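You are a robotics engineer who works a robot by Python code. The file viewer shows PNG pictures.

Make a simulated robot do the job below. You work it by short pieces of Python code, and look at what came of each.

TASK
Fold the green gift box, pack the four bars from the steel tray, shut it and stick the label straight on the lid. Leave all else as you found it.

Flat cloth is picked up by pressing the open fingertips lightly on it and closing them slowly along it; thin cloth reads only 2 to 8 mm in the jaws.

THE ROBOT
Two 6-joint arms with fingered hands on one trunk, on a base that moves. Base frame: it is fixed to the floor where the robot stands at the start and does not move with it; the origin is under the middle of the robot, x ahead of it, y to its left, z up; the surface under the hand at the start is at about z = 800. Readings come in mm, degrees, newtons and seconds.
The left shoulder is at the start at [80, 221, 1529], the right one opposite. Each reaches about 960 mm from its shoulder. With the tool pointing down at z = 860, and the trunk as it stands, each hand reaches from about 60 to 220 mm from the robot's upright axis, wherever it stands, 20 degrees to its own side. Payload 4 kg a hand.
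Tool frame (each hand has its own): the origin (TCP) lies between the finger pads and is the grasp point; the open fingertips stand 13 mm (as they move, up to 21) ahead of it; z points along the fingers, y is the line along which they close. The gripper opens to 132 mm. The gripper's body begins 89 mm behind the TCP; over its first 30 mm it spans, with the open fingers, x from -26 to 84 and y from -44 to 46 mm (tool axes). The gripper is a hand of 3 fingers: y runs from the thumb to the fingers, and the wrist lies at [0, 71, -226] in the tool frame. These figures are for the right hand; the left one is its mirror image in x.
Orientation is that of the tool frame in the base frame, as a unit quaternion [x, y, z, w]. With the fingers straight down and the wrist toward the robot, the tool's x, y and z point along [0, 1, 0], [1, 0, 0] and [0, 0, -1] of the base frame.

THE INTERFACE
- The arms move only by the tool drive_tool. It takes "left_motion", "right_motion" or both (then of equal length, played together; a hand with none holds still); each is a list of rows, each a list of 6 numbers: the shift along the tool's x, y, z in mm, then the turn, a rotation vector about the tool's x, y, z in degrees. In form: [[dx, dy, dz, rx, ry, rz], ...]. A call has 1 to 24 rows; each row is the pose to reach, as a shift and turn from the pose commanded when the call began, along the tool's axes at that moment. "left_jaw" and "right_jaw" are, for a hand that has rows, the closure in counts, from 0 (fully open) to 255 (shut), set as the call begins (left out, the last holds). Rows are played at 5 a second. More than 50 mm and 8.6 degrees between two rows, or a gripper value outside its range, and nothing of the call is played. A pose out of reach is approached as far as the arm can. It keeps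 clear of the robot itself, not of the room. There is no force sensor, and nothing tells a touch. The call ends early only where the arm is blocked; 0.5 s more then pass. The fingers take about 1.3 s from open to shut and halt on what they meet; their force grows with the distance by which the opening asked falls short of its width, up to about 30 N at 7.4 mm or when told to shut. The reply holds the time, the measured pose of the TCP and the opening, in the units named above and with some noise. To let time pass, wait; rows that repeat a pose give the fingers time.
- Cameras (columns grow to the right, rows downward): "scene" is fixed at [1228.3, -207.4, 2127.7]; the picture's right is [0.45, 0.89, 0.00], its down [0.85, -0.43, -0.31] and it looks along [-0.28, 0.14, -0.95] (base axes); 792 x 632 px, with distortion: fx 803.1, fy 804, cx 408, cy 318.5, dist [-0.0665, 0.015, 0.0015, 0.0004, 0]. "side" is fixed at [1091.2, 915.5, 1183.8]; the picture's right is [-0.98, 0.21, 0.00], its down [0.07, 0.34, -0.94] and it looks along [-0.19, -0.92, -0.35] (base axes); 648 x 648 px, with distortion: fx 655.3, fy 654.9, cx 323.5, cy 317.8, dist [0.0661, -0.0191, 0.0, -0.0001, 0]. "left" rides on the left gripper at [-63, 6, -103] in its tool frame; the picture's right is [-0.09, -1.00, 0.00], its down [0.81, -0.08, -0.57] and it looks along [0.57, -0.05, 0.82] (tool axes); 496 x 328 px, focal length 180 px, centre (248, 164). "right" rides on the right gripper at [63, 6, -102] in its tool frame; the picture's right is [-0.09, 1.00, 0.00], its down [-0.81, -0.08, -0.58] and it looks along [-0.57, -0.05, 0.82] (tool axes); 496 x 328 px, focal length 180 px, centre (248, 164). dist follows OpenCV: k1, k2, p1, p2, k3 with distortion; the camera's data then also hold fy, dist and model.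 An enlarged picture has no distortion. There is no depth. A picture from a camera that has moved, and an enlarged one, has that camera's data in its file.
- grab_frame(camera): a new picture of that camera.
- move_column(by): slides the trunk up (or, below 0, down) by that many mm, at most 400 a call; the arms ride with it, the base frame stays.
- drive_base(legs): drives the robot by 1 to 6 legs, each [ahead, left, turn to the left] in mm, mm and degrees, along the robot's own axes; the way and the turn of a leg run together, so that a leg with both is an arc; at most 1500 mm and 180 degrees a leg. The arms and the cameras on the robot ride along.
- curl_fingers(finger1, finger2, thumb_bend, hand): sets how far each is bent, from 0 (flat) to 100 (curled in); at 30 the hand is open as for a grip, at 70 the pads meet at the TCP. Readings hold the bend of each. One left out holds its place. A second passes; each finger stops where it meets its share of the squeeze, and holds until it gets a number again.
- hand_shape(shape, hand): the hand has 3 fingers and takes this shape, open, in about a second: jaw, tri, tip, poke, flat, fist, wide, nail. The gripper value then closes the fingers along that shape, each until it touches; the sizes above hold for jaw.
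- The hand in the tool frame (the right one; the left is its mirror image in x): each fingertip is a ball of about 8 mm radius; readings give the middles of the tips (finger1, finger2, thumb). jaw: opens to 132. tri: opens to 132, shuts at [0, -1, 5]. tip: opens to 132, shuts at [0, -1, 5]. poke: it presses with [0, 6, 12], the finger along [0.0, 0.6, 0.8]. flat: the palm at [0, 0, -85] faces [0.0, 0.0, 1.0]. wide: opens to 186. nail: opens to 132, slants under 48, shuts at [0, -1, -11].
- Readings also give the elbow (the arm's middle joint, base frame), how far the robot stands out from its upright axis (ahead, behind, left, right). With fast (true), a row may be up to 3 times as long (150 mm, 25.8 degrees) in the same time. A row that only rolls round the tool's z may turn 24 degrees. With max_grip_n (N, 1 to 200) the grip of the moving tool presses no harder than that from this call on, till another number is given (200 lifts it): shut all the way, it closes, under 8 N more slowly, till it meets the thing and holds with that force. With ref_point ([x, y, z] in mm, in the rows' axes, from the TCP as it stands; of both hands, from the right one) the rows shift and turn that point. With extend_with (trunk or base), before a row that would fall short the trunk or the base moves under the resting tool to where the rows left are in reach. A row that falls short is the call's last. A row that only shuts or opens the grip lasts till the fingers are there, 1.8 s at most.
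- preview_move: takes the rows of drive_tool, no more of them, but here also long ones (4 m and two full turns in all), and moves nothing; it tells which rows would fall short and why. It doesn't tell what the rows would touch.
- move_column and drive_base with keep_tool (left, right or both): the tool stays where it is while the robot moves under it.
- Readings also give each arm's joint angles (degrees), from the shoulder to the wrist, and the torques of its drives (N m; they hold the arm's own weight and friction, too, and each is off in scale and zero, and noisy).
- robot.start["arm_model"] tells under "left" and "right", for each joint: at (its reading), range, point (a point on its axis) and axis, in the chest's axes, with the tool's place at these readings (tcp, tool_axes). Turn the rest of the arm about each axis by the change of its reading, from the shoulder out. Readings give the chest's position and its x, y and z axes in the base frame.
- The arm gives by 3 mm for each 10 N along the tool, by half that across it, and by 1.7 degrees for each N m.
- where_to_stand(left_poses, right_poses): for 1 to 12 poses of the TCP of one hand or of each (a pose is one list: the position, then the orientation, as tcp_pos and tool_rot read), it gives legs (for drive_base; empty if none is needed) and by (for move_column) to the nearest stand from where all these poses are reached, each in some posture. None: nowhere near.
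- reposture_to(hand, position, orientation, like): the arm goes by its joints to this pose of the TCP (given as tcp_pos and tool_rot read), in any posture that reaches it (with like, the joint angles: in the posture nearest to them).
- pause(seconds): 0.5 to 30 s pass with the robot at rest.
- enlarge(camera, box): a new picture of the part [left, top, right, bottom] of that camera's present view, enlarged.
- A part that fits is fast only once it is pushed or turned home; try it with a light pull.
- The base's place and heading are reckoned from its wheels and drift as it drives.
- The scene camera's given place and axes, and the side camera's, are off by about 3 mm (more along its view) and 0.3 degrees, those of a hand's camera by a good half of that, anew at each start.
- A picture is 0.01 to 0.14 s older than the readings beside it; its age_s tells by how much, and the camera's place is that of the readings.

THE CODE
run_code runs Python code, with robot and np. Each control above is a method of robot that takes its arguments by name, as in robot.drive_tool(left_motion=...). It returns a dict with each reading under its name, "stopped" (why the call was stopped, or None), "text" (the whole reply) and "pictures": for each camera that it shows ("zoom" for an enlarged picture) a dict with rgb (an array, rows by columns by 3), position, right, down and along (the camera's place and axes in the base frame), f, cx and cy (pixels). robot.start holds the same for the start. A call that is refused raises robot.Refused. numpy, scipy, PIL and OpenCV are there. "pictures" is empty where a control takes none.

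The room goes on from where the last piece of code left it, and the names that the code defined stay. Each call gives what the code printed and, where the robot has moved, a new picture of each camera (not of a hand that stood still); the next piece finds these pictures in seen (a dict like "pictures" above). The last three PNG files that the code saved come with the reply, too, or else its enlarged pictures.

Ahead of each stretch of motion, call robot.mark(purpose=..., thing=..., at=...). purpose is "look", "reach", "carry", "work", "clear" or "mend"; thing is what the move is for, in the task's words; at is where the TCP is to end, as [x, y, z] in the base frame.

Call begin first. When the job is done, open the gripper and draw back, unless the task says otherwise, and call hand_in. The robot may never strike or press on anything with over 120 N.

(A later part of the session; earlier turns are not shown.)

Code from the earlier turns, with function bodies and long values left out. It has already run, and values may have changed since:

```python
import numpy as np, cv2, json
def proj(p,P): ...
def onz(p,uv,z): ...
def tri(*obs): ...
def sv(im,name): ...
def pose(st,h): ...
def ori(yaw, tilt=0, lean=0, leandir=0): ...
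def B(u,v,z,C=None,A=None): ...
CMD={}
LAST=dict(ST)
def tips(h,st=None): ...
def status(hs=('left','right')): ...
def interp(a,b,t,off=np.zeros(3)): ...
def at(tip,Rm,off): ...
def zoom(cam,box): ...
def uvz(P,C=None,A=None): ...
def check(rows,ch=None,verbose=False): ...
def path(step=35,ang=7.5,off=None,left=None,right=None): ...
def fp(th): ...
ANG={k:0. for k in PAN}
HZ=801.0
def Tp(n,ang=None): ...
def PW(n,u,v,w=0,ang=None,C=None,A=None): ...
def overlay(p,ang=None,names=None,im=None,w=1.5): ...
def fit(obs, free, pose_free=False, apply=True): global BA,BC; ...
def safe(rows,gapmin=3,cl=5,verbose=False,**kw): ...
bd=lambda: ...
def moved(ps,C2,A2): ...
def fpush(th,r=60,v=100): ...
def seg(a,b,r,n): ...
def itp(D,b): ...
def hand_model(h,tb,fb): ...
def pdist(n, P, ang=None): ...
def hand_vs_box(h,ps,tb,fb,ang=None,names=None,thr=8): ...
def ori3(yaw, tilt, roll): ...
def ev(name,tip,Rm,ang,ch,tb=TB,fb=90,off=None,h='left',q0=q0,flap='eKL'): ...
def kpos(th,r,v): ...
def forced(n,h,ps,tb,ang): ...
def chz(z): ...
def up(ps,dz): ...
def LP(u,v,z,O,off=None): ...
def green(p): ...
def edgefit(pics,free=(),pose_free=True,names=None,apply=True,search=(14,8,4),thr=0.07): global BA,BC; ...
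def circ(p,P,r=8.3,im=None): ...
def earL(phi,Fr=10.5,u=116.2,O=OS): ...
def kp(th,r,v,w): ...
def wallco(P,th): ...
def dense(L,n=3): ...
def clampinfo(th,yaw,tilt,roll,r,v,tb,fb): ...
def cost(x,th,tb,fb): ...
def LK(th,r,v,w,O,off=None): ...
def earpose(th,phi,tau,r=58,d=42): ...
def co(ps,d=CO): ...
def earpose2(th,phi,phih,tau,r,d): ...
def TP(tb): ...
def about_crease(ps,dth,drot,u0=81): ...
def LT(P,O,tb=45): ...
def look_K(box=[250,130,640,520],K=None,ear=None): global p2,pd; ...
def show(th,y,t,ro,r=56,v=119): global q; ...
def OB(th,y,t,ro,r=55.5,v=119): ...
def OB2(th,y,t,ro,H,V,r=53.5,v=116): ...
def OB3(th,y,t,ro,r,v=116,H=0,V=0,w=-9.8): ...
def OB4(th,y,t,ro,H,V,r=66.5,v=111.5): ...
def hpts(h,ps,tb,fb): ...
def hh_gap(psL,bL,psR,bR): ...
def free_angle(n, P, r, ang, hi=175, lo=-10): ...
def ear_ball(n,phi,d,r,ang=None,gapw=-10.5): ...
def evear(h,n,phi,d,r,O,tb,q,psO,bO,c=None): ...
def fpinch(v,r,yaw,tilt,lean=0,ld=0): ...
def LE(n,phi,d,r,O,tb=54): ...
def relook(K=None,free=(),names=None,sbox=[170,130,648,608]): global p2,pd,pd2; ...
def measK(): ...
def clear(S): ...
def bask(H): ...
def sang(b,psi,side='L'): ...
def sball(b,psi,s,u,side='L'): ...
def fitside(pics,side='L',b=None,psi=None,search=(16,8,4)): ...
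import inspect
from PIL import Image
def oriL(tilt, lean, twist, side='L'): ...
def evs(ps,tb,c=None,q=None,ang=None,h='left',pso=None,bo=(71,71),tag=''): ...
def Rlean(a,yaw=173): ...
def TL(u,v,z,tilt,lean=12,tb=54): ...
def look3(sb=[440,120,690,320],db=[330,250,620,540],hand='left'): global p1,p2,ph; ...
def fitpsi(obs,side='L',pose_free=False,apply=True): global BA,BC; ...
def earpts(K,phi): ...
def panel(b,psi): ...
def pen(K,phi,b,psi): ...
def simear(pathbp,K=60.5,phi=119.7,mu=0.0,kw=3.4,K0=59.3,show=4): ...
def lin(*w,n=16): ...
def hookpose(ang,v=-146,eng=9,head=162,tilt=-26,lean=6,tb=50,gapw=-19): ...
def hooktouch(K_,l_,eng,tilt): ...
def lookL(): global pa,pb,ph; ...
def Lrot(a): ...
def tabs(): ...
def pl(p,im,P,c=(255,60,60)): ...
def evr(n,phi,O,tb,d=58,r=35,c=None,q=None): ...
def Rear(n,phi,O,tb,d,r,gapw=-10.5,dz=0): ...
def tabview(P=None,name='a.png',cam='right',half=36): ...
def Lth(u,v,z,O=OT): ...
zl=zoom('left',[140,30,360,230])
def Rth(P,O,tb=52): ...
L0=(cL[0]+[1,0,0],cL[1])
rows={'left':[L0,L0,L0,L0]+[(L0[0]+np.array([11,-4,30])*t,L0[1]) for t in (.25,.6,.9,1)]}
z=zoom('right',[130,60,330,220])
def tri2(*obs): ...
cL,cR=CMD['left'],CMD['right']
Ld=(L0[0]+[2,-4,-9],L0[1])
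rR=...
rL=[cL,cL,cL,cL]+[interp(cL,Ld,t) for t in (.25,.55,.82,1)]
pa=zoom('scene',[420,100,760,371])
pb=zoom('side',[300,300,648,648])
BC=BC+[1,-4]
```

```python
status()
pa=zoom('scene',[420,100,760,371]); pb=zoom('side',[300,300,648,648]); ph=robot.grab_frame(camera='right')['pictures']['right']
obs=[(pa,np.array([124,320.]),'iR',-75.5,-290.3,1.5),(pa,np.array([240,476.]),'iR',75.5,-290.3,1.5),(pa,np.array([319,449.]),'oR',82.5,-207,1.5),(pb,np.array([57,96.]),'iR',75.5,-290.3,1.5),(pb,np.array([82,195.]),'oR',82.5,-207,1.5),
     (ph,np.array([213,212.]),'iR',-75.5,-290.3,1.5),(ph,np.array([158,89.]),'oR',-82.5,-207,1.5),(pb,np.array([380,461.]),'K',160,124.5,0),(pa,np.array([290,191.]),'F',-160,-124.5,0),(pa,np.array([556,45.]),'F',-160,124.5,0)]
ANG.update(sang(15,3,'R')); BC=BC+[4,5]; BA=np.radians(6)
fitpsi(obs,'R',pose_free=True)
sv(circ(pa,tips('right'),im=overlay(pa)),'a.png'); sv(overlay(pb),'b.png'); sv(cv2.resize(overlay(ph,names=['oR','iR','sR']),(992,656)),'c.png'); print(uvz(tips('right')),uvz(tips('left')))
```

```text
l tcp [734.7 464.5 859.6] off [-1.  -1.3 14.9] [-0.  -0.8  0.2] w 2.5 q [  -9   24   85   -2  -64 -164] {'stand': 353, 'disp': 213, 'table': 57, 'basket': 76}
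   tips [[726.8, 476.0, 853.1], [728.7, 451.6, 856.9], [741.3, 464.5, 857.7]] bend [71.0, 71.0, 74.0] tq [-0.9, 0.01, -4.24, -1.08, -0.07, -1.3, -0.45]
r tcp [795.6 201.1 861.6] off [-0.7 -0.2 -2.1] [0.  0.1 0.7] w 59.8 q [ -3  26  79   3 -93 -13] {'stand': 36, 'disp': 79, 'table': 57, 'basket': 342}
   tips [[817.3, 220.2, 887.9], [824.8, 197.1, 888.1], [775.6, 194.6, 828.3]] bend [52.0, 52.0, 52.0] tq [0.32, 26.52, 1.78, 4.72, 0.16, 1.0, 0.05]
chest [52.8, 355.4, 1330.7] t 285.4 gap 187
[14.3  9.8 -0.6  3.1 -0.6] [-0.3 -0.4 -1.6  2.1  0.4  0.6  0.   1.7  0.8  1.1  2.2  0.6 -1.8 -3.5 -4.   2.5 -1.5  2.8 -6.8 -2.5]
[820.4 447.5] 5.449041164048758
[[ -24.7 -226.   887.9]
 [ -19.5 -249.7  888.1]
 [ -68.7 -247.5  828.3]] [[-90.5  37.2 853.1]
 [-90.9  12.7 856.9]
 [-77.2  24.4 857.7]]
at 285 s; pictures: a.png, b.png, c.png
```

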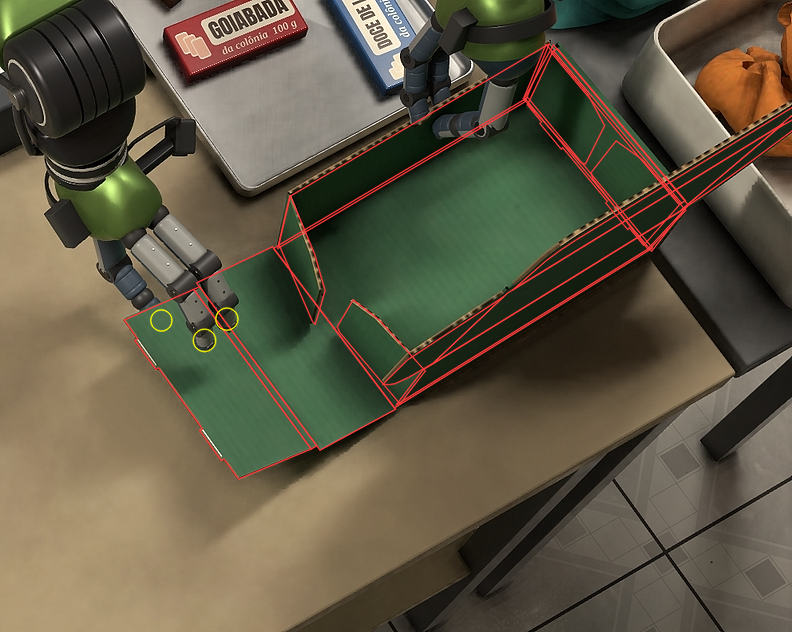

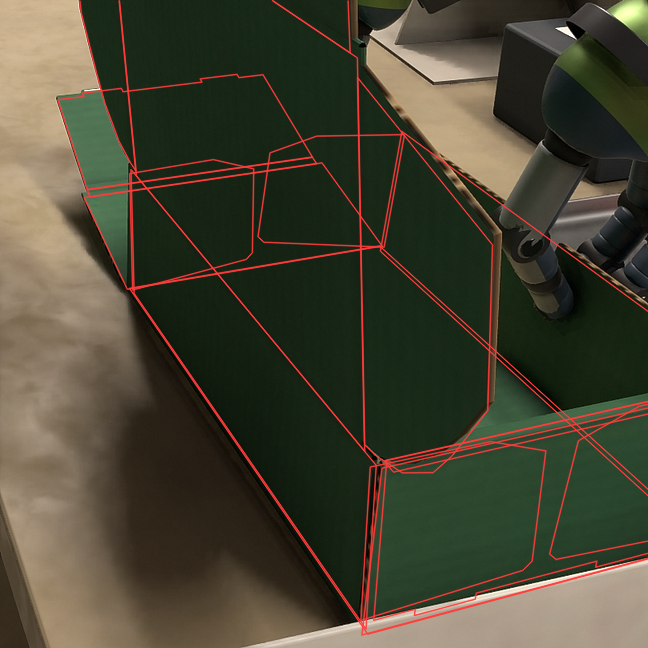

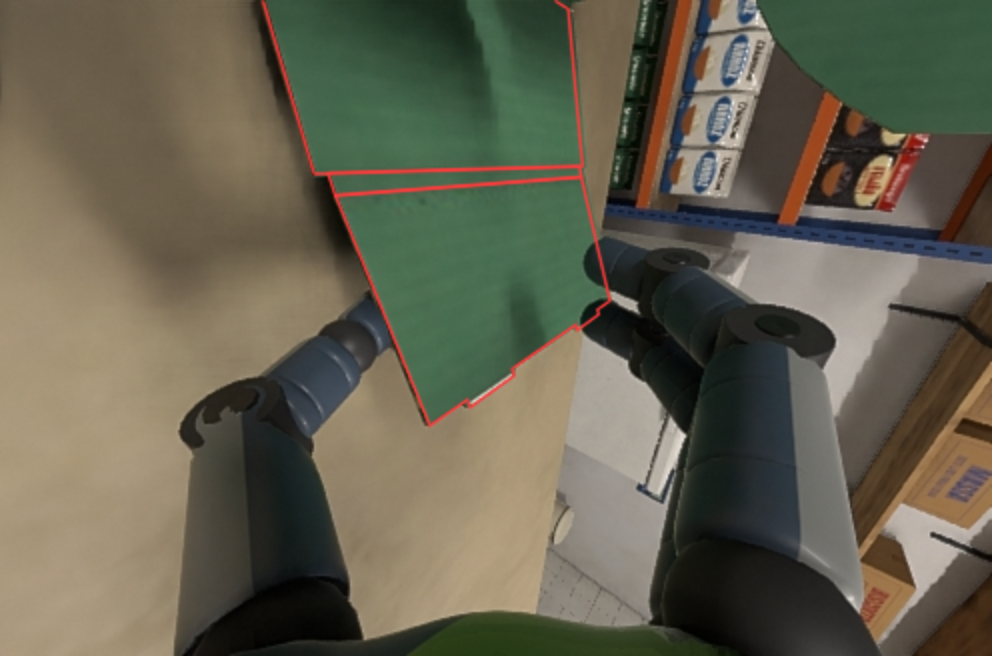

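```python
COR=np.array([1.0,1.5,3.])
def Rs(b,psi,s,u,hd_,tl): return at(sball(b,psi,s,u,'R')+COR,ori(hd_,tl),TP(52))
SP=[(15,10,39,-60,16,52),(16,10.5,40,-51,17,52),(19,12,41,-45,18,52),(23,13.5,42,-43,20,53),(27,15,42,-43,23,54),(32,16.5,42,-43,26,55),(38,18,42,-43,30,56),(45,19.5,42,-43,34,58)]
rows={'right':[Rs(*a) for a in SP]}
print(CMD['right'][0].round(),[p[0].round().tolist() for p in rows['right']])
print([hand_vs_box('right',co(p,-COR),52,52,sang(a[0],a[1],'R'),thr=6) for p,a in zip(rows['right'],SP)])
robot.mark(purpose='work',thing='right side wall of the gift box',at=rows['right'][-1][0].tolist())
safe(rows); status()
ANG.update(sang(45,19.5,'R')); ANG.update(eFR=86,eKR=88)
pa=zoom('scene',[440,110,720,333]); ph=robot.grab_frame(camera='right')['pictures']['right']; pl_=robot.grab_frame(camera='left')['pictures']['left']
sv(circ(pa,tips('right'),im=overlay(pa,names=['oR','iR','sR','F','eFR','eKR','base'])),'a.png'); sv(cv2.resize(overlay(ph,names=['oR','iR','sR']),(992,656)),'b.png')
z=zoom('left',[200,180,350,280]); sv(np.asarray(Image.fromarray(z['rgb']).resize((992,656),Image.LANCZOS)),'c.png')
```

```text
[796. 201. 864.] [[805.0, 200.0, 867.0], [814.0, 201.0, 870.0], [820.0, 203.0, 878.0], [821.0, 207.0, 888.0], [820.0, 212.0, 898.0], [818.0, 219.0, 909.0], [816.0, 228.0, 921.0], [813.0, 240.0, 934.0]]
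[{'thumb/iR': -3}, {'thumb/iR': -4}, {'thumb/iR': -5}, {'thumb/iR': -3}, {'thumb/iR': 0}, {'thumb/iR': 0}, {'thumb/iR': 1}, {'thumb/iR': 0}]
rows 8 {'err': 0, 'gap': 182, 'dq': 3, 'stand': 34, 'disp': 89, 'table': 62, 'basket': 343}
l tcp [734.2 464.4 859.4] off [-1.5 -1.4 14.7] [-0.  -0.8  0.2] w 2.9 q [  -9   24   85   -2  -64 -164] {'stand': 353, 'disp': 213, 'table': 57, 'basket': 75}
   tips [[726.3, 475.9, 852.9], [728.2, 451.5, 856.7], [740.8, 464.4, 857.5]] bend [70.0, 71.0, 74.0] tq [-0.76, 1.3, -3.86, -0.9, -0.02, -0.9, -0.34]
r tcp [813.7 242.9 933.2] off [ 0.4  2.4 -0.4] [-0.   0.2  0.4] w 58.6 q [ -2  30  81  10 -96 -30] {'stand': 36, 'disp': 107, 'table': 135, 'basket': 350}
   tips [[826.1, 266.1, 962.1], [840.3, 246.3, 962.4], [799.9, 233.6, 899.1]] bend [52.0, 52.0, 52.0] tq [-0.69, 26.49, 1.78, 4.96, 0.99, 0.85, -0.06]
chest [52.9, 355.2, 1330.7] t 287.6 gap 180
at 288 s; pictures: scene, right, side, a.png, b.png, c.png
```

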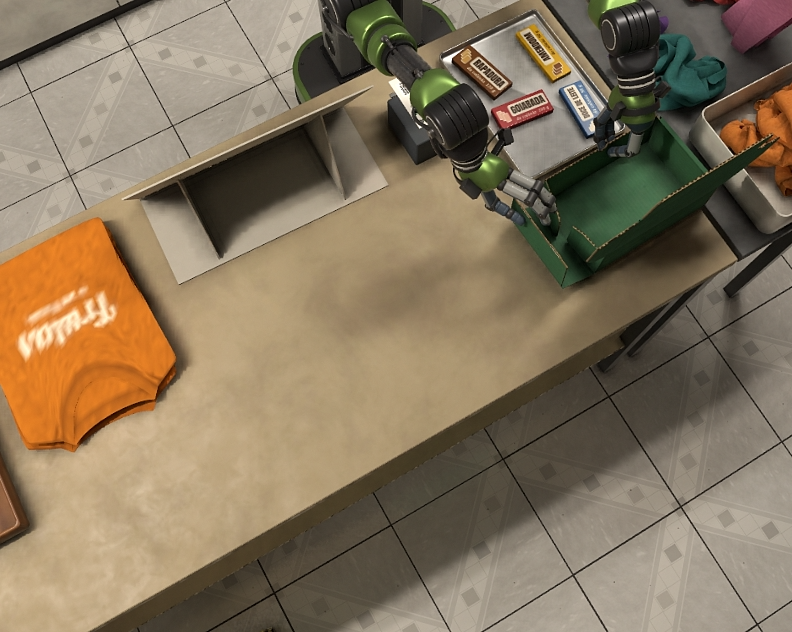

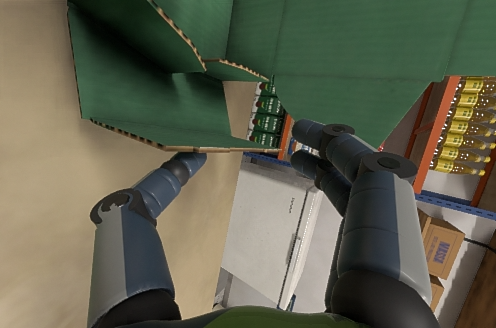

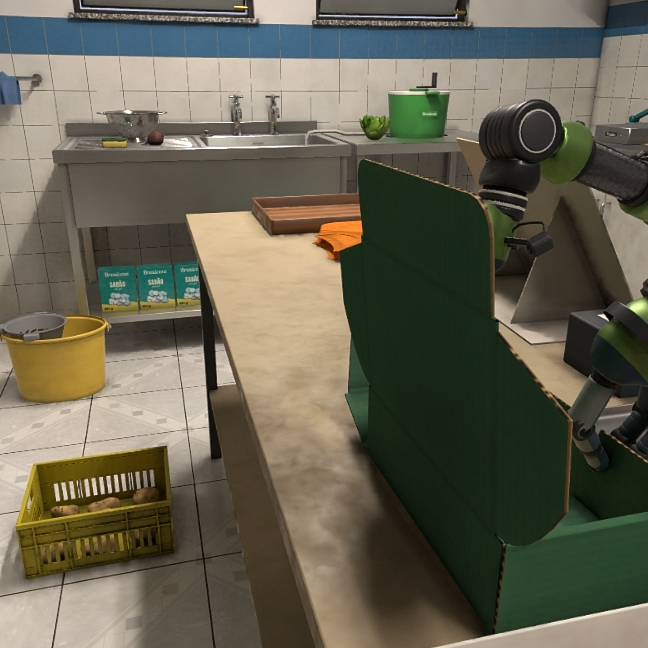

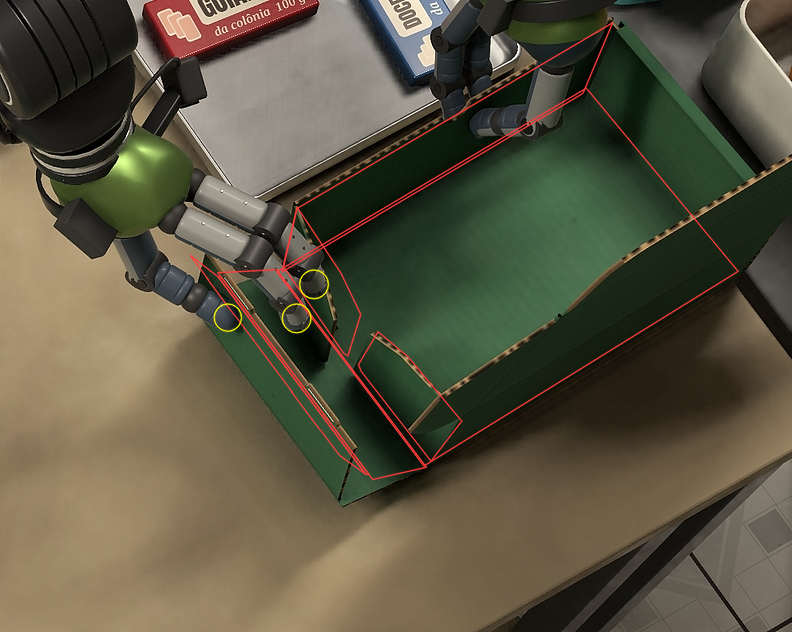

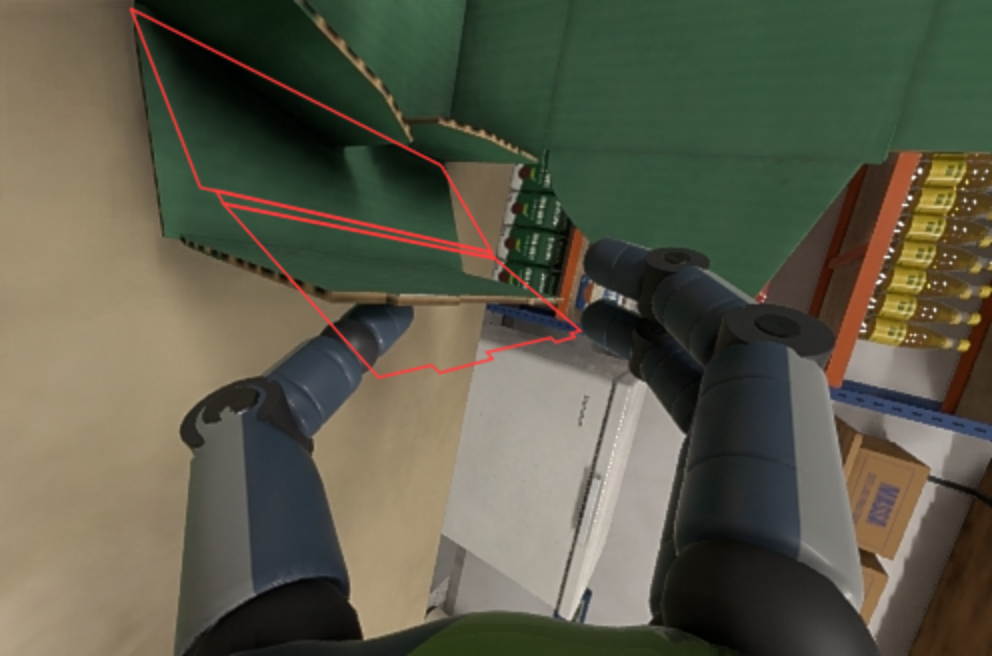

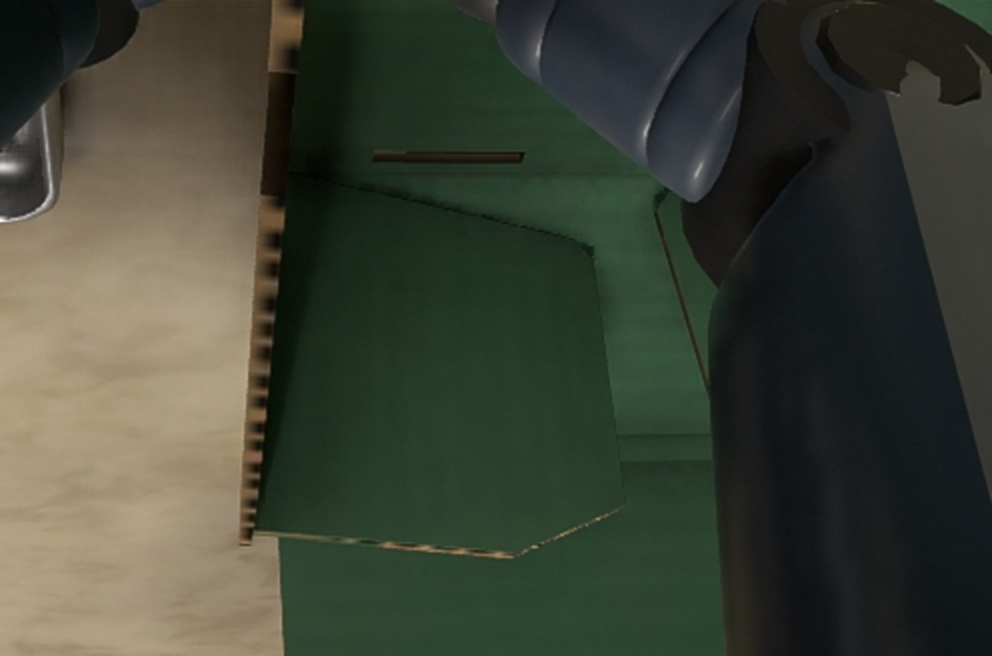

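```python
obs=[(pa,np.array([342,505.]),'oR',82.5,-207,-1.5),(pa,np.array([354,447.]),'iR',75.5,-290.3,0),(ph,np.array([163,237.])/2,'oR',-82.5,-207,0),(ph,np.array([325,298.])/2,'iR',-75.5,-290.3,0),(ph,np.array([560,301.])/2,'iR',75.5,-290.3,0),(ph,np.array([134,5.])/2,'oR',-82.5,-128,0),
     (pa,np.array([297,203.]),'F',-160,-124.5,0),(pa,np.array([621,24.]),'F',-160,124.5,0),(pa,np.array([431,462.]),'K',81,-124.5,-1.5)]
ANG.update(sang(25,55,'R')); fitpsi(obs,'R',pose_free=True)
fit([(pa,np.array([327,360.]),'eFR',-88,-202,0),(ph,np.array([410,139.])/2,'eFR',-143,-202,0),(z,np.array([623,507.])/2,'eFR',-143,-202,0)],['eFR'])
print(uvz(tips('right')),uvz(PW('iR',-40,-213.3)),uvz(PW('iR',-40,-290.3)),uvz(PW('eFR',-143,-202)),uvz(PW('eFR',-155,-176)))
sv(circ(pa,tips('right'),im=overlay(pa,names=['oR','iR','sR','F','eFR','eKR','base'])),'a.png'); sv(cv2.resize(overlay(ph,names=['oR','iR','sR','eFR','eKR']),(992,656)),'b.png')
q=np.array(LAST['right_joint angles'],float); psL=pose(LAST,'left')
for lean in (30,42):
  for tilt,tb in ((0,56),(-10,56)):
    ps=at(sball(ANG['oR'],2*ANG['sR'],40,-32,'R'),oriL(tilt,lean,0,'R'),TP(tb)); H=hpts('right',ps,tb,tb)
    evs(ps,tb,h='right',q=q,ang=ANG,tag=f'{lean} {tilt} th{uvz(H["thumb"][0][0]).round()} f{uvz(H["fing"][0][[0,8]]).round().tolist()}')
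```

```text
[22.6 66.   1.2  1.5 -0.5] [-1.8  2.9 -1.7  4.9 -1.6 -3.8  4.6 -1.2 -3.6 -0.1 -3.1  0.4  0.6  1.4 -3.6 -1.4 -0.9  2.2]
[821.7 449. ] 4.941873639435624
{'eFR': np.float64(74.4)} [] res [-1.1  2.6  2.   0.1  0.6 -2.2]
[[ -11.3 -182.6  962.1]
 [   1.1 -203.5  962.4]
 [ -40.2 -212.7  899.1]] [ -40.  -204.5  836.6] [ -40.  -206.4  913.6] [ -10.9 -145.4  868.1] [ -36.7 -138.4  878.3]
30 0 th[ -32. -216.  876.] f[[-21.0, -153.0, 881.0], [-42.0, -153.0, 869.0]] e0.0 [-19  34  68 -46 -86 -69] [ 684  324 1076] [139, 110, 92, 277] gap 51 74 {'thumb/iR': 1, 'fing/eFR': -1}
30 -10 th[ -32. -216.  876.] f[[-21.0, -153.0, 870.0], [-42.0, -155.0, 859.0]] e0.0 [-22  36  62 -56 -86 -66] [ 681  356 1055] [156, 106, 84, 239] gap 27 44 {'thumb/iR': 0, 'fing/eFR': -4}
42 0 th[ -32. -216.  876.] f[[-22.0, -153.0, 883.0], [-40.0, -153.0, 867.0]] e0.0 [-20  27  75 -50 -78 -60] [ 646  320 1048] [143, 90, 67, 265] gap 55 76 {'thumb/iR': 1, 'fing/eFR': -2}
42 -10 th[ -32. -216.  876.] f[[-22.0, -153.0, 872.0], [-40.0, -156.0, 857.0]] e0.0 [-22  28  70 -60 -79 -58] [ 643  348 1027] [156, 87, 60, 232] gap 41 53 {'thumb/iR': 1, 'fing/eFR': -6}
at 288 s; pictures: a.png, b.png
```

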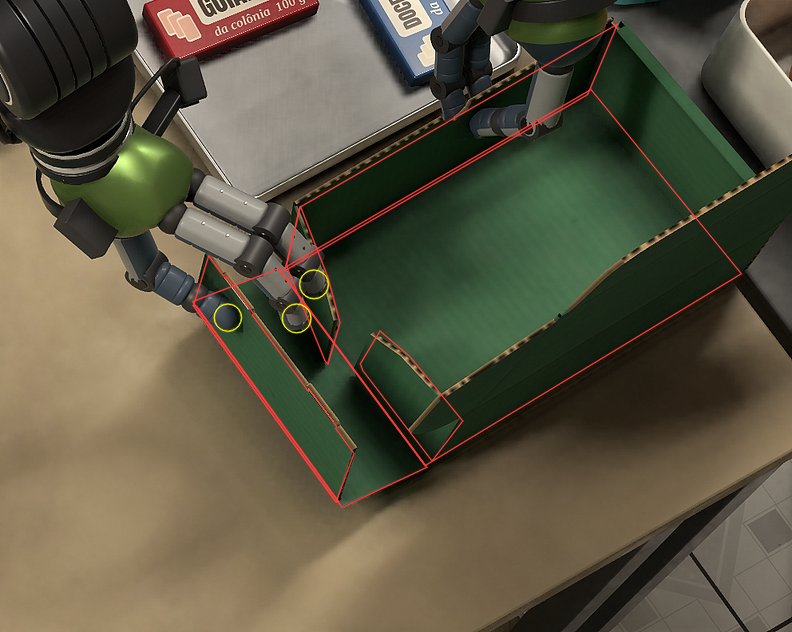

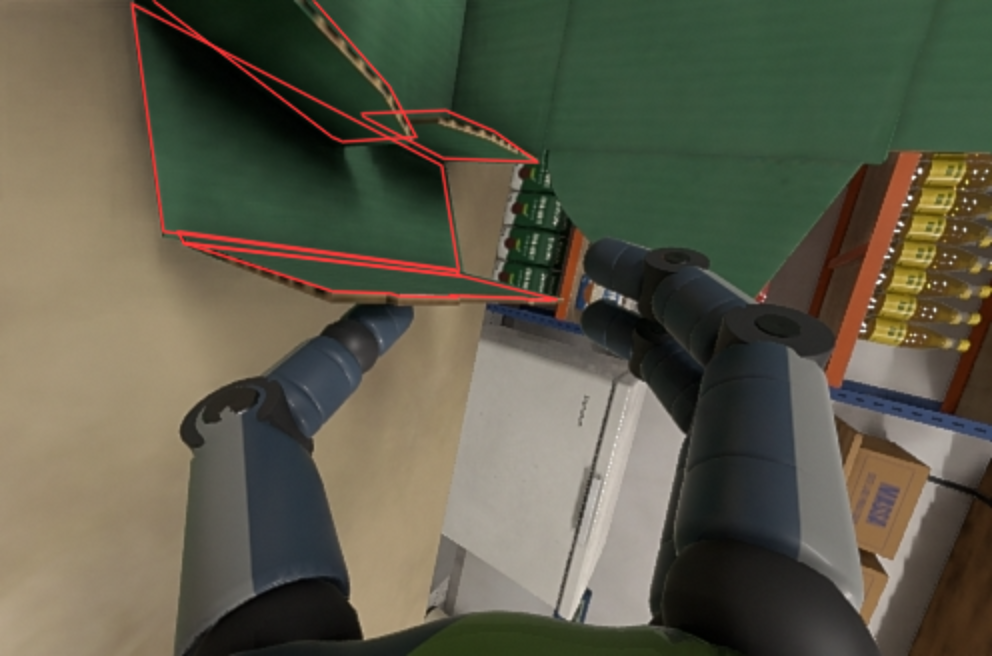

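```python
cR=CMD['right']; CORb=np.array([0,-1.5,1.])   # command minus reading
def Rr(u,v,z,O,tb=58): return at(B(u,v,z)+CORb,O,TP(tb))
O0=cR[1]; O1=oriL(2,38,0,'R')
Om=lambda t: interp((np.zeros(3),O0),(np.zeros(3),O1),t)[1]
W=[Rr(-40,-212.5,897,Om(.1)),Rr(-37,-213,884,Om(.55)),Rr(-33,-213,869,O1),Rr(-33,-204,869,O1),Rr(-33,-196,871,O1),Rr(-33,-190,874,O1)]
rows=path(9,8.2,{'right':TP(58)},right=W)
for ps in rows['right']:
    a=co(ps,-CORb+[0,-2,-2]); H=hpts('right',a,58,58); print(uvz(H['thumb'][0][0]).round(),uvz(H['fing'][0][[0,8]]).round().tolist(),hand_vs_box('right',a,58,58,ANG,thr=6),hh_gap(psL,(71,71),a,(58,58)))
check(rows)
```

```text
[ -39. -214.  900.] [[-6.0, -206.0, 946.0], [-18.0, -185.0, 945.0]] {'thumb/iR': -2} 167
[ -40. -214.  895.] [[-8.0, -203.0, 941.0], [-21.0, -183.0, 939.0]] {'thumb/iR': -1} 166
[ -40. -215.  892.] [[-8.0, -197.0, 937.0], [-22.0, -177.0, 933.0]] {'thumb/iR': -1} 163
[ -39. -215.  890.] [[-9.0, -190.0, 933.0], [-24.0, -173.0, 926.0]] {'thumb/iR': -1} 162
[ -38. -215.  887.] [[-10.0, -185.0, 927.0], [-26.0, -169.0, 919.0]] {'thumb/iR': -1} 158
[ -38. -215.  885.] [[-11.0, -180.0, 922.0], [-28.0, -165.0, 912.0]] {'thumb/iR': -1} 152
[ -37. -215.  882.] [[-13.0, -175.0, 915.0], [-30.0, -162.0, 904.0]] {'thumb/iR': -1} 146
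[ -36. -215.  879.] [[-15.0, -170.0, 908.0], [-33.0, -160.0, 896.0]] {'thumb/iR': -1} 135
[ -36. -215.  876.] [[-17.0, -166.0, 900.0], [-35.0, -159.0, 887.0]] {'thumb/iR': 0} 120
[ -35. -215.  873.] [[-19.0, -163.0, 892.0], [-37.0, -158.0, 878.0]] {'thumb/iR': 0} 106
[ -34. -215.  870.] [[-21.0, -161.0, 884.0], [-40.0, -158.0, 869.0]] {'thumb/iR': 0, 'fing/eFR': 3} 93
[ -33. -215.  867.] [[-23.0, -159.0, 875.0], [-42.0, -159.0, 861.0]] {'thumb/iR': 0, 'fing/eFR': 2} 83
[ -33. -206.  867.] [[-23.0, -150.0, 875.0], [-42.0, -150.0, 861.0]] {'thumb/iR': -8, 'fing/eFR': -6} 74
[ -33. -198.  869.] [[-23.0, -142.0, 877.0], [-42.0, -142.0, 863.0]] {'thumb/iR': -8, 'fing/eFR': -9} 66
[ -33. -192.  872.] [[-23.0, -136.0, 880.0], [-42.0, -136.0, 866.0]] {'thumb/iR': -8, 'fing/eFR': -8} 60
rows 15 {'err': 0, 'gap': 37, 'dq': 5, 'stand': 40, 'disp': 92, 'table': 70, 'basket': 258}
at 288 s; pictures: none, as the robot has not moved
```

```python
rows=path(9,8.2,{'right':TP(58)},right=W[:5])
robot.mark(purpose='mend',thing='right front ear, pushed in where the side wall caught on it',at=rows['right'][-1][0].tolist())
safe(rows,right_jaw=178); status(); print(uvz(tips('right')))
def lookR(names=['oR','iR','sR','F','eFR','eKR','base']):
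    global pa,ph,zl
    pa=zoom('scene',[440,110,720,333]); ph=robot.grab_frame(camera='right')['pictures']['right']
    sv(pa['rgb'],'a.png'); sv(np.asarray(Image.fromarray(ph['rgb']).resize((992,656),Image.LANCZOS)),'b.png')
    zl=zoom('left',[185,175,350,284]); sv(np.asarray(Image.fromarray(zl['rgb']).resize((992,656),Image.LANCZOS)),'c.png')
lookR()
```

```text
rows 14 {'err': 0, 'gap': 44, 'dq': 5, 'stand': 40, 'disp': 92, 'table': 70, 'basket': 261}
l tcp [734.5 464.5 859.3] off [-1.2 -1.3 14.6] [-0.  -0.8  0.2] w 3.0 q [  -9   24   85   -2  -64 -164] {'stand': 353, 'disp': 213, 'table': 56, 'basket': 75}
   tips [[726.6, 476.0, 852.8], [728.5, 451.6, 856.6], [741.1, 464.5, 857.4]] bend [70.0, 71.0, 74.0] tq [-0.11, 1.05, -3.73, -0.53, -0.07, -1.09, -0.38]
r tcp [800.2 276.3 875.7] off [-0.6 -1.5 -0.4] [-0.1  0.   0.6] w 40.3 q [-20  29  73 -47 -81 -62] {'stand': 145, 'disp': 92, 'table': 71, 'basket': 262}
   tips [[791.4, 302.6, 865.0], [810.0, 304.9, 880.0], [805.2, 247.6, 871.5]] bend [58.0, 58.0, 58.0] tq [-2.2, 25.17, 1.71, 4.23, 0.25, 0.78, 0.07]
chest [52.8, 355.5, 1330.7] t 291.0 gap 46
[[ -42.7 -143.2  865. ]
 [ -24.1 -142.5  880. ]
 [ -33.7 -199.3  871.5]]
at 291 s; pictures: scene, right, side, a.png, b.png, c.png
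```

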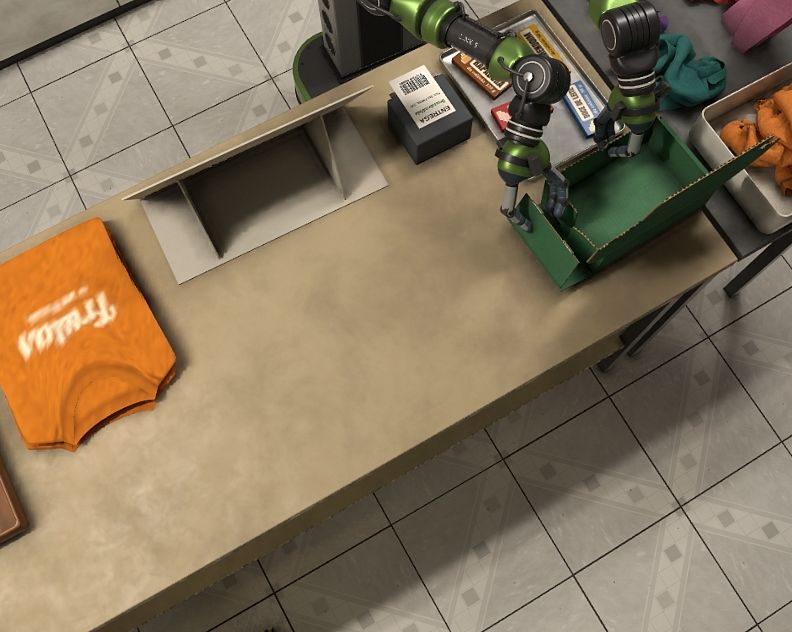

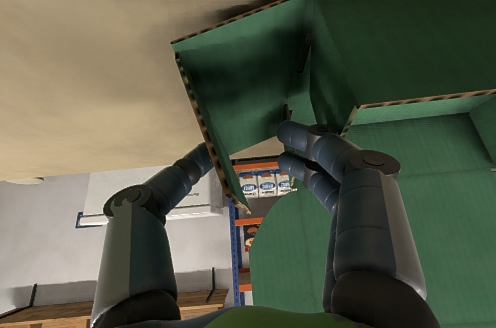

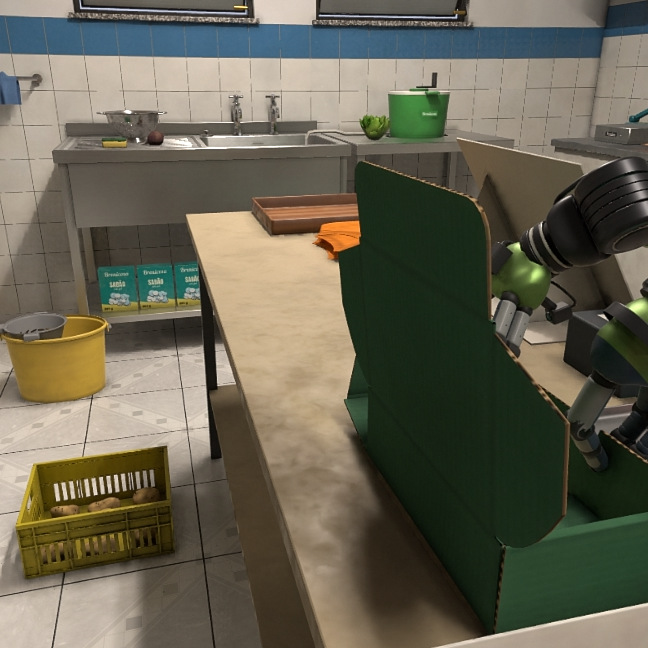

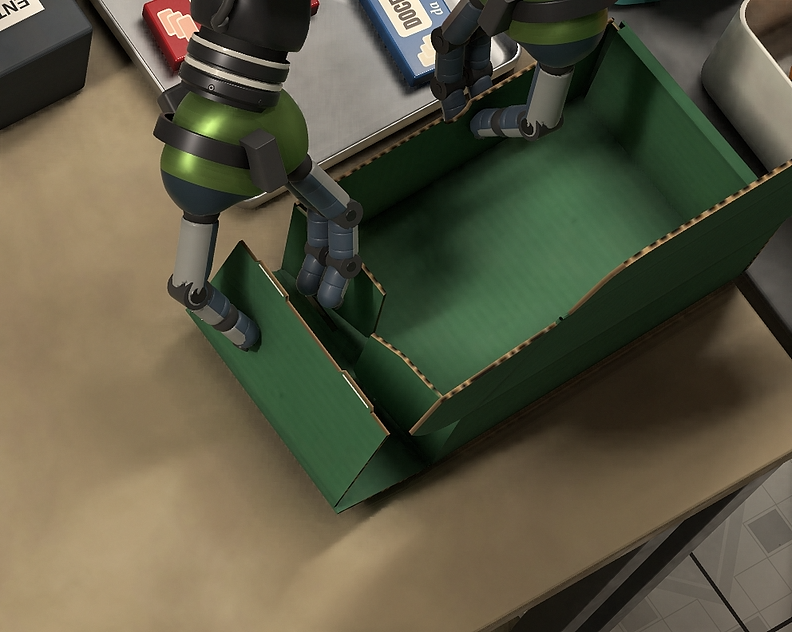

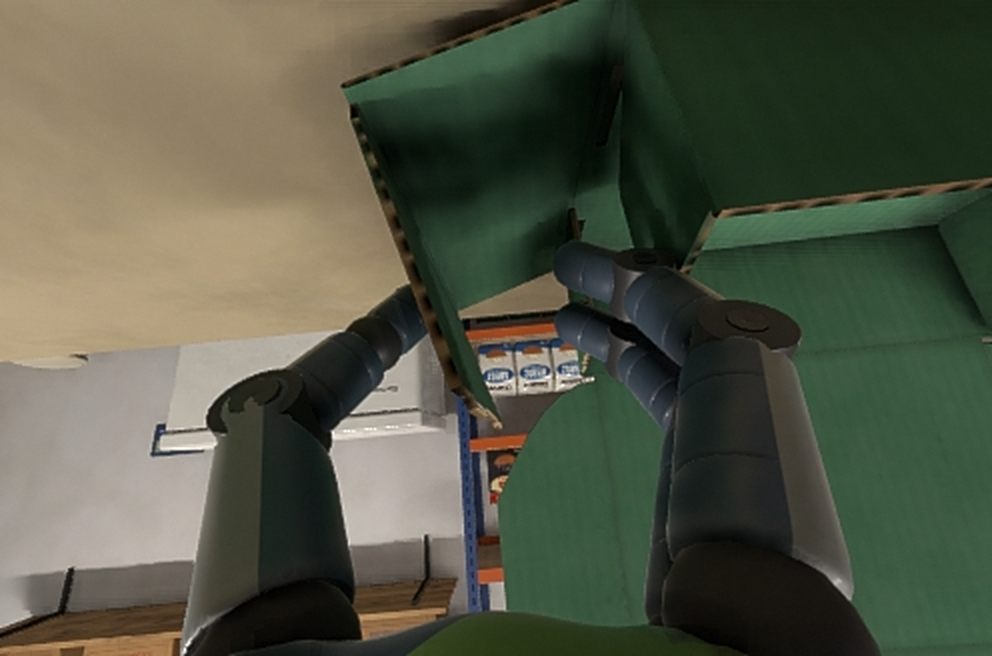

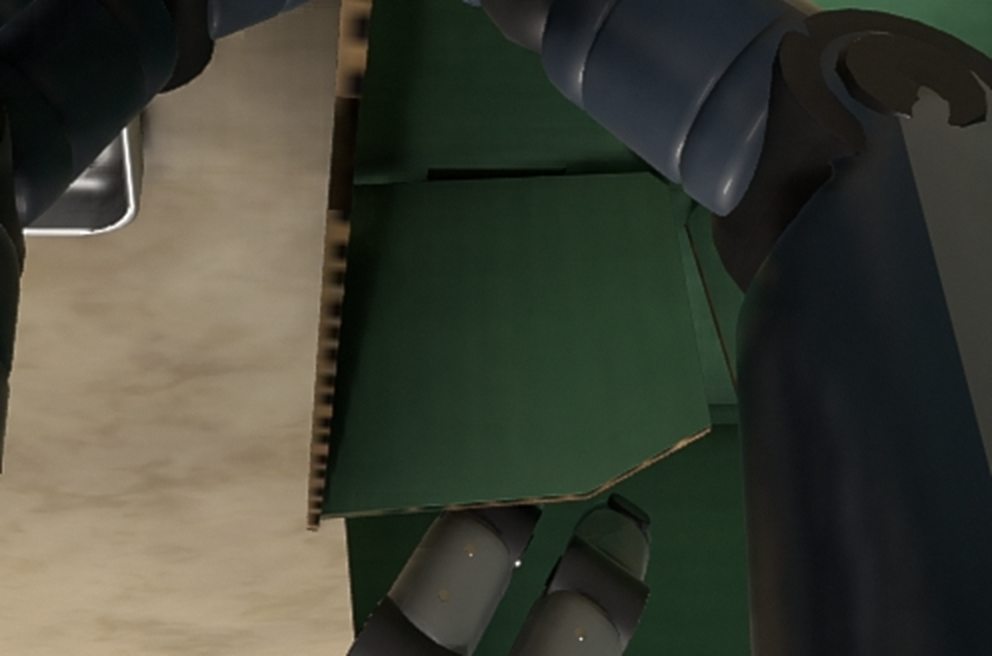

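```python
obs=[(pa,np.array([338,511.]),'oR',82.5,-207,-1.5),(pa,np.array([388,434.]),'iR',75.5,-290.3,0),(pa,np.array([243,242.]),'iR',-75.5,-290.3,0),(ph,np.array([343,86.])/2,'oR',-82.5,-207,0),(ph,np.array([458,385.])/2,'iR',-75.5,-290.3,0),
     (pa,np.array([297,205.]),'F',-160,-124.5,0),(pa,np.array([620,24.]),'F',-160,124.5,0)]
ANG.update(sang(18,90,'R')); fitpsi(obs,'R',pose_free=True); ANG['eFR']=102
tb_=uvz(tips('right'))[2]; print(tb_,pdist('iR',tips('right')[2:],ANG))
CORb=np.array([0.5,1.5,2.])
def Rq(P,tilt,lean,tb=54): return at(P+CORb,oriL(tilt,lean,0,'R'),TP(tb))
SP=[(26,84,34,4,38),(36,77,35,9,37),(48,70,37,20,36),(61,65,40,33,34),(75,62,42,44,32),(87,60,42,50,30)]
W=[Rq(sball(b,p,s,-30,'R'),t,l) for b,p,s,t,l in SP]
for ps,a in zip(W,SP):
    a_=co(ps,-CORb); H=hpts('right',a_,54,54); an={**sang(a[0],a[1],'R'),'eFR':90}
    print(uvz(H['thumb'][0][0]).round(),uvz(H['fing'][0][[0,8]]).round().tolist(),hand_vs_box('right',a_,54,54,an,thr=10),free_angle('eFR',*H['fing'],ANG))
rows=path(12,7,{'right':TP(54)},right=W); check(rows)
```

```text
[19.7 90.4  1.1  0.2 -0.1] [-0.6  1.7  0.2  2.1  0.3 -0.4  0.1 -1.6  0.7  1.3  1.4  0.7 -2.  -0.6]
[822.7 449.2] 4.867271782469576
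[ -34.5 -199.4  871.5] (array([6.4]), array([-7.9]), array([0]))
[ -30. -200.  877.] [[-20.0, -131.0, 888.0], [-39.0, -130.0, 874.0]] {'thumb/iR': 1, 'fing/eFR': -5} 100.0
[ -30. -190.  890.] [[-20.0, -122.0, 907.0], [-39.0, -120.0, 893.0]] {'thumb/iR': 0, 'fing/eFR': 6} -10
[ -30. -174.  904.] [[-20.0, -111.0, 933.0], [-39.0, -106.0, 920.0]] {'thumb/iR': 0} -10
[ -30. -151.  915.] [[-19.0, -96.0, 958.0], [-39.0, -89.0, 946.0]] {'thumb/iR': 1} -10
[ -30. -123.  920.] [[-19.0, -77.0, 972.0], [-40.0, -68.0, 963.0]] {'thumb/iR': 1} -10
[ -30. -100.  917.] [[-19.0, -59.0, 974.0], [-40.0, -50.0, 966.0]] {'thumb/iR': 0} -10
rows 14 {'err': 0, 'gap': 41, 'dq': 4, 'stand': 105, 'disp': 101, 'table': 81, 'basket': 264}
at 291 s; pictures: none, as the robot has not moved
```

```python
robot.mark(purpose='work',thing='right side wall of the gift box',at=rows['right'][-1][0].tolist())
safe(rows,right_jaw=153); status(); print(uvz(tips('right')))
ANG.update(sang(87,60,'R')); ANG.update(eFR=90,eKR=90)
lookR(); sv(circ(pa,tips('right'),im=overlay(pa,names=['oR','iR','sR','F','base'])),'a.png')
```

```text
rows 14 {'err': 0, 'gap': 41, 'dq': 4, 'stand': 105, 'disp': 101, 'table': 81, 'basket': 264}
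l tcp [734.5 464.5 859.2] off [-1.2 -1.3 14.5] [-0.  -0.8  0.2] w 3.0 q [  -9   24   85   -2  -64 -164] {'stand': 353, 'disp': 213, 'table': 56, 'basket': 75}
   tips [[726.6, 476.0, 852.7], [728.5, 451.6, 856.5], [741.1, 464.5, 857.3]] bend [70.0, 71.0, 74.0] tq [-0.36, 0.22, -4.44, -0.25, -0.2, -1.13, -0.3]
r tcp [798.2 369.9 947.4] off [ 0.1  1.2 -1.3] [ 0.1 -0.2  0.5] w 52.6 q [-12  34  77   3 -87 -61] {'stand': 105, 'disp': 117, 'table': 141, 'basket': 262}
   tips [[787.6, 398.6, 966.8], [808.7, 391.2, 974.3], [802.1, 350.7, 918.6]] bend [54.0, 54.0, 54.0] tq [-0.18, 25.1, 1.52, 4.05, 0.13, 0.41, 0.06]
chest [53.0, 355.8, 1330.7] t 295.1 gap 77
[[-39.3 -47.4 966.8]
 [-18.9 -56.6 974.3]
 [-28.9 -96.4 918.6]]
at 295 s; pictures: scene, right, side, b.png, c.png, a.png
```

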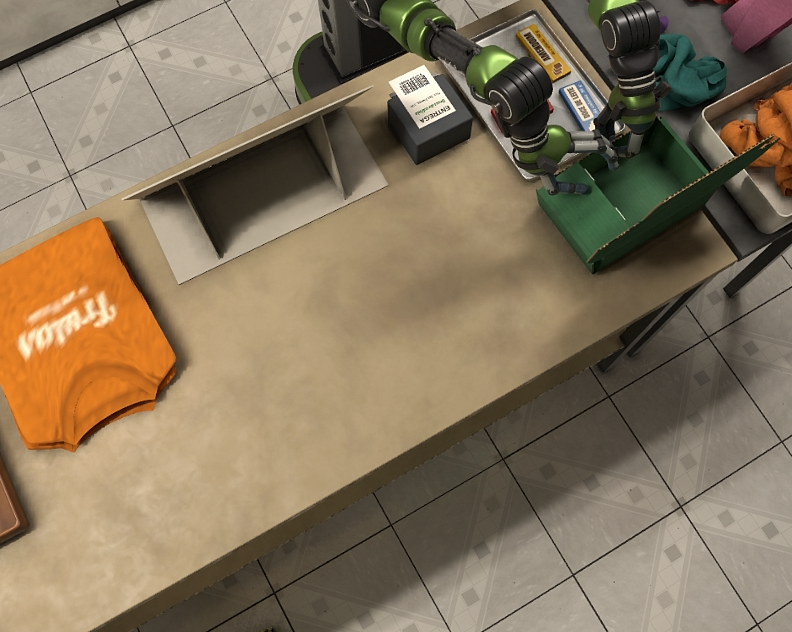

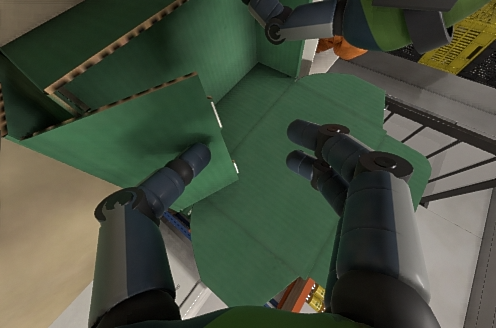

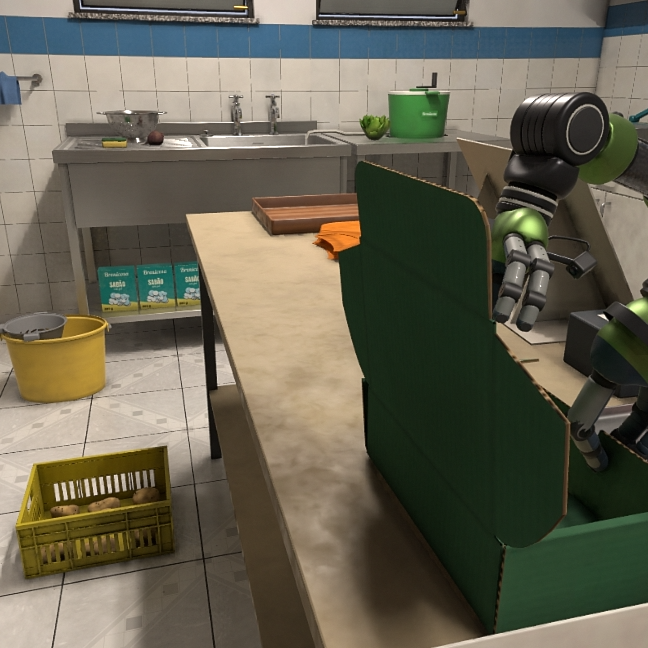

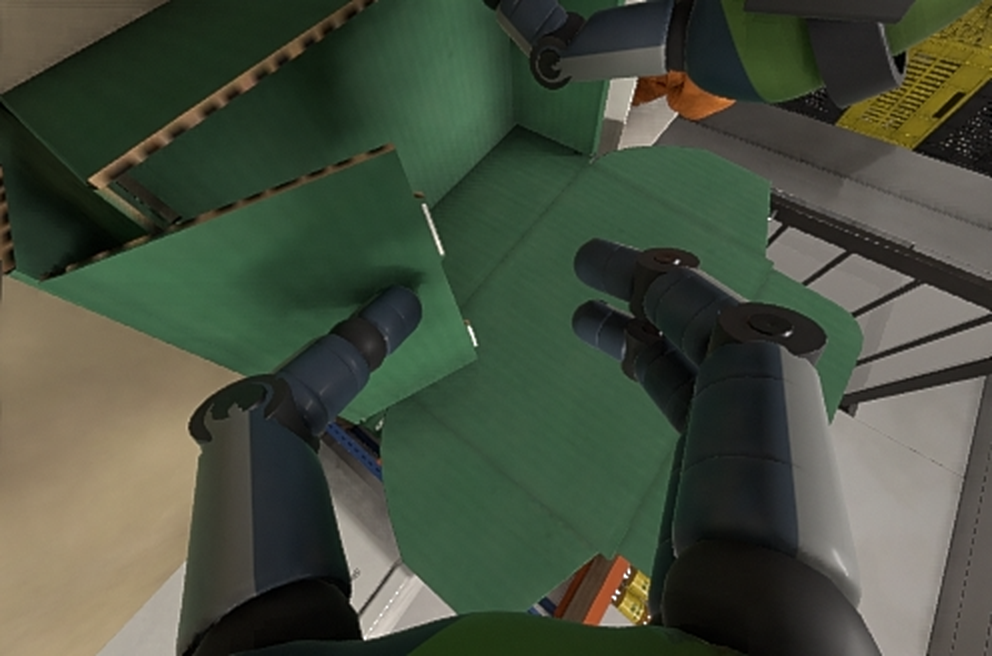

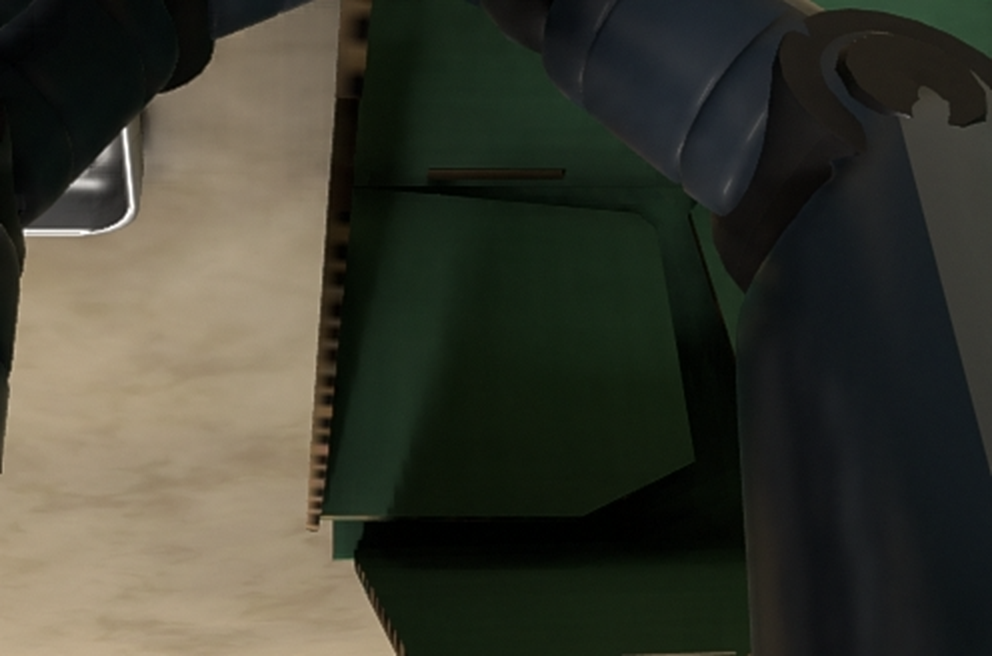

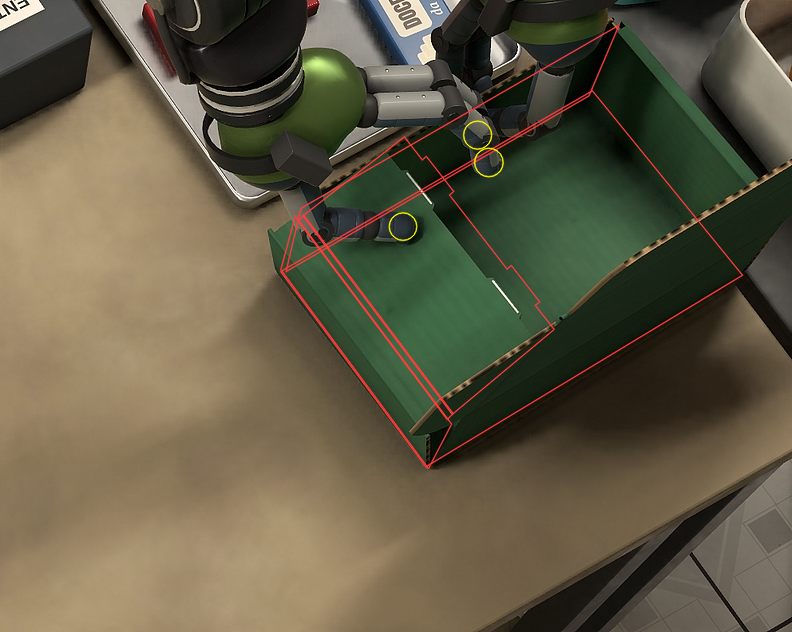

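```python
obs=[(pa,np.array([269,230.]),'oR',-82.5,-207,-1.5),(pa,np.array([518,313.]),'iR',55,-292,-1.5),(pa,np.array([407,173.]),'iR',-54.5,-292,-1.5),(pa,np.array([493,281.]),'iR',31.5,-292,-1.5),(ph,np.array([392,147.])/2,'iR',-75.5,-290.3,-1.5),(ph,np.array([476,357.])/2,'iR',75.5,-290.3,-1.5),(ph,np.array([43,281.])/2,'iR',-78.5,-213.3,-1.5),
     (pa,np.array([428,467.]),'oR',82.5,-128,-1.5),(pa,np.array([620,24.]),'F',-160,124.5,0),(ph,np.array([93,182.])/2,'F',-160,-124.5,0)]
ANG.update(sang(77,75,'R')); fitpsi(obs,'R',pose_free=True)
def onpanel(n,P,ang=None):
    Rm,t=Tp(n,ang); q=uvz(np.atleast_2d(P)); q[:,2]-=HZ; q=(q-t)@Rm; return np.c_[q[:,0],np.abs(q[:,1])-213.3,q[:,2]]
print(onpanel('iR',tips('right')))
sv(cv2.resize(circ(ph,tips('right'),im=overlay(ph,names=['oR','iR','sR','F'])),(992,656)),'b.png'); sv(circ(pa,tips('right'),im=overlay(pa,names=['oR','iR','sR','F','base'])),'a.png')
# the same from the hand camera alone
BCk,BAk,Ak=BC.copy(),BA,dict(ANG)
fitpsi([o for o in obs if o[0] is ph],'R',pose_free=True); print(onpanel('iR',tips('right'))); BC,BA=BCk,BAk; ANG.update(Ak)
```

```text
[75.4 80.3 -2.4  0.6  0.3] [-0.5 -0.3 -2.5  0.5 -0.7  1.4 -1.6  1.7 -1.   1.2 -2.3  0.6  3.9 -0.6 -2.6  0.3 -3.6 -3.  -0.5 -2.6]
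[820.3 449.8] 5.161136606350234
[[-37.2 123.  -36.3]
 [-16.8 117.7 -46.9]
 [-27.   58.5 -12.6]]
[75.1 80.  -1.6  0.6  0.6] [-1.9  1.5 -1.4  0.   2.6  0.5 -1.7 -2.6]
[818.6 450.4] 5.800693406285937
[[-36.2 123.4 -35.1]
 [-15.9 118.  -45.9]
 [-26.5  58.5 -12.1]]
at 295 s; pictures: b.png, a.png
```

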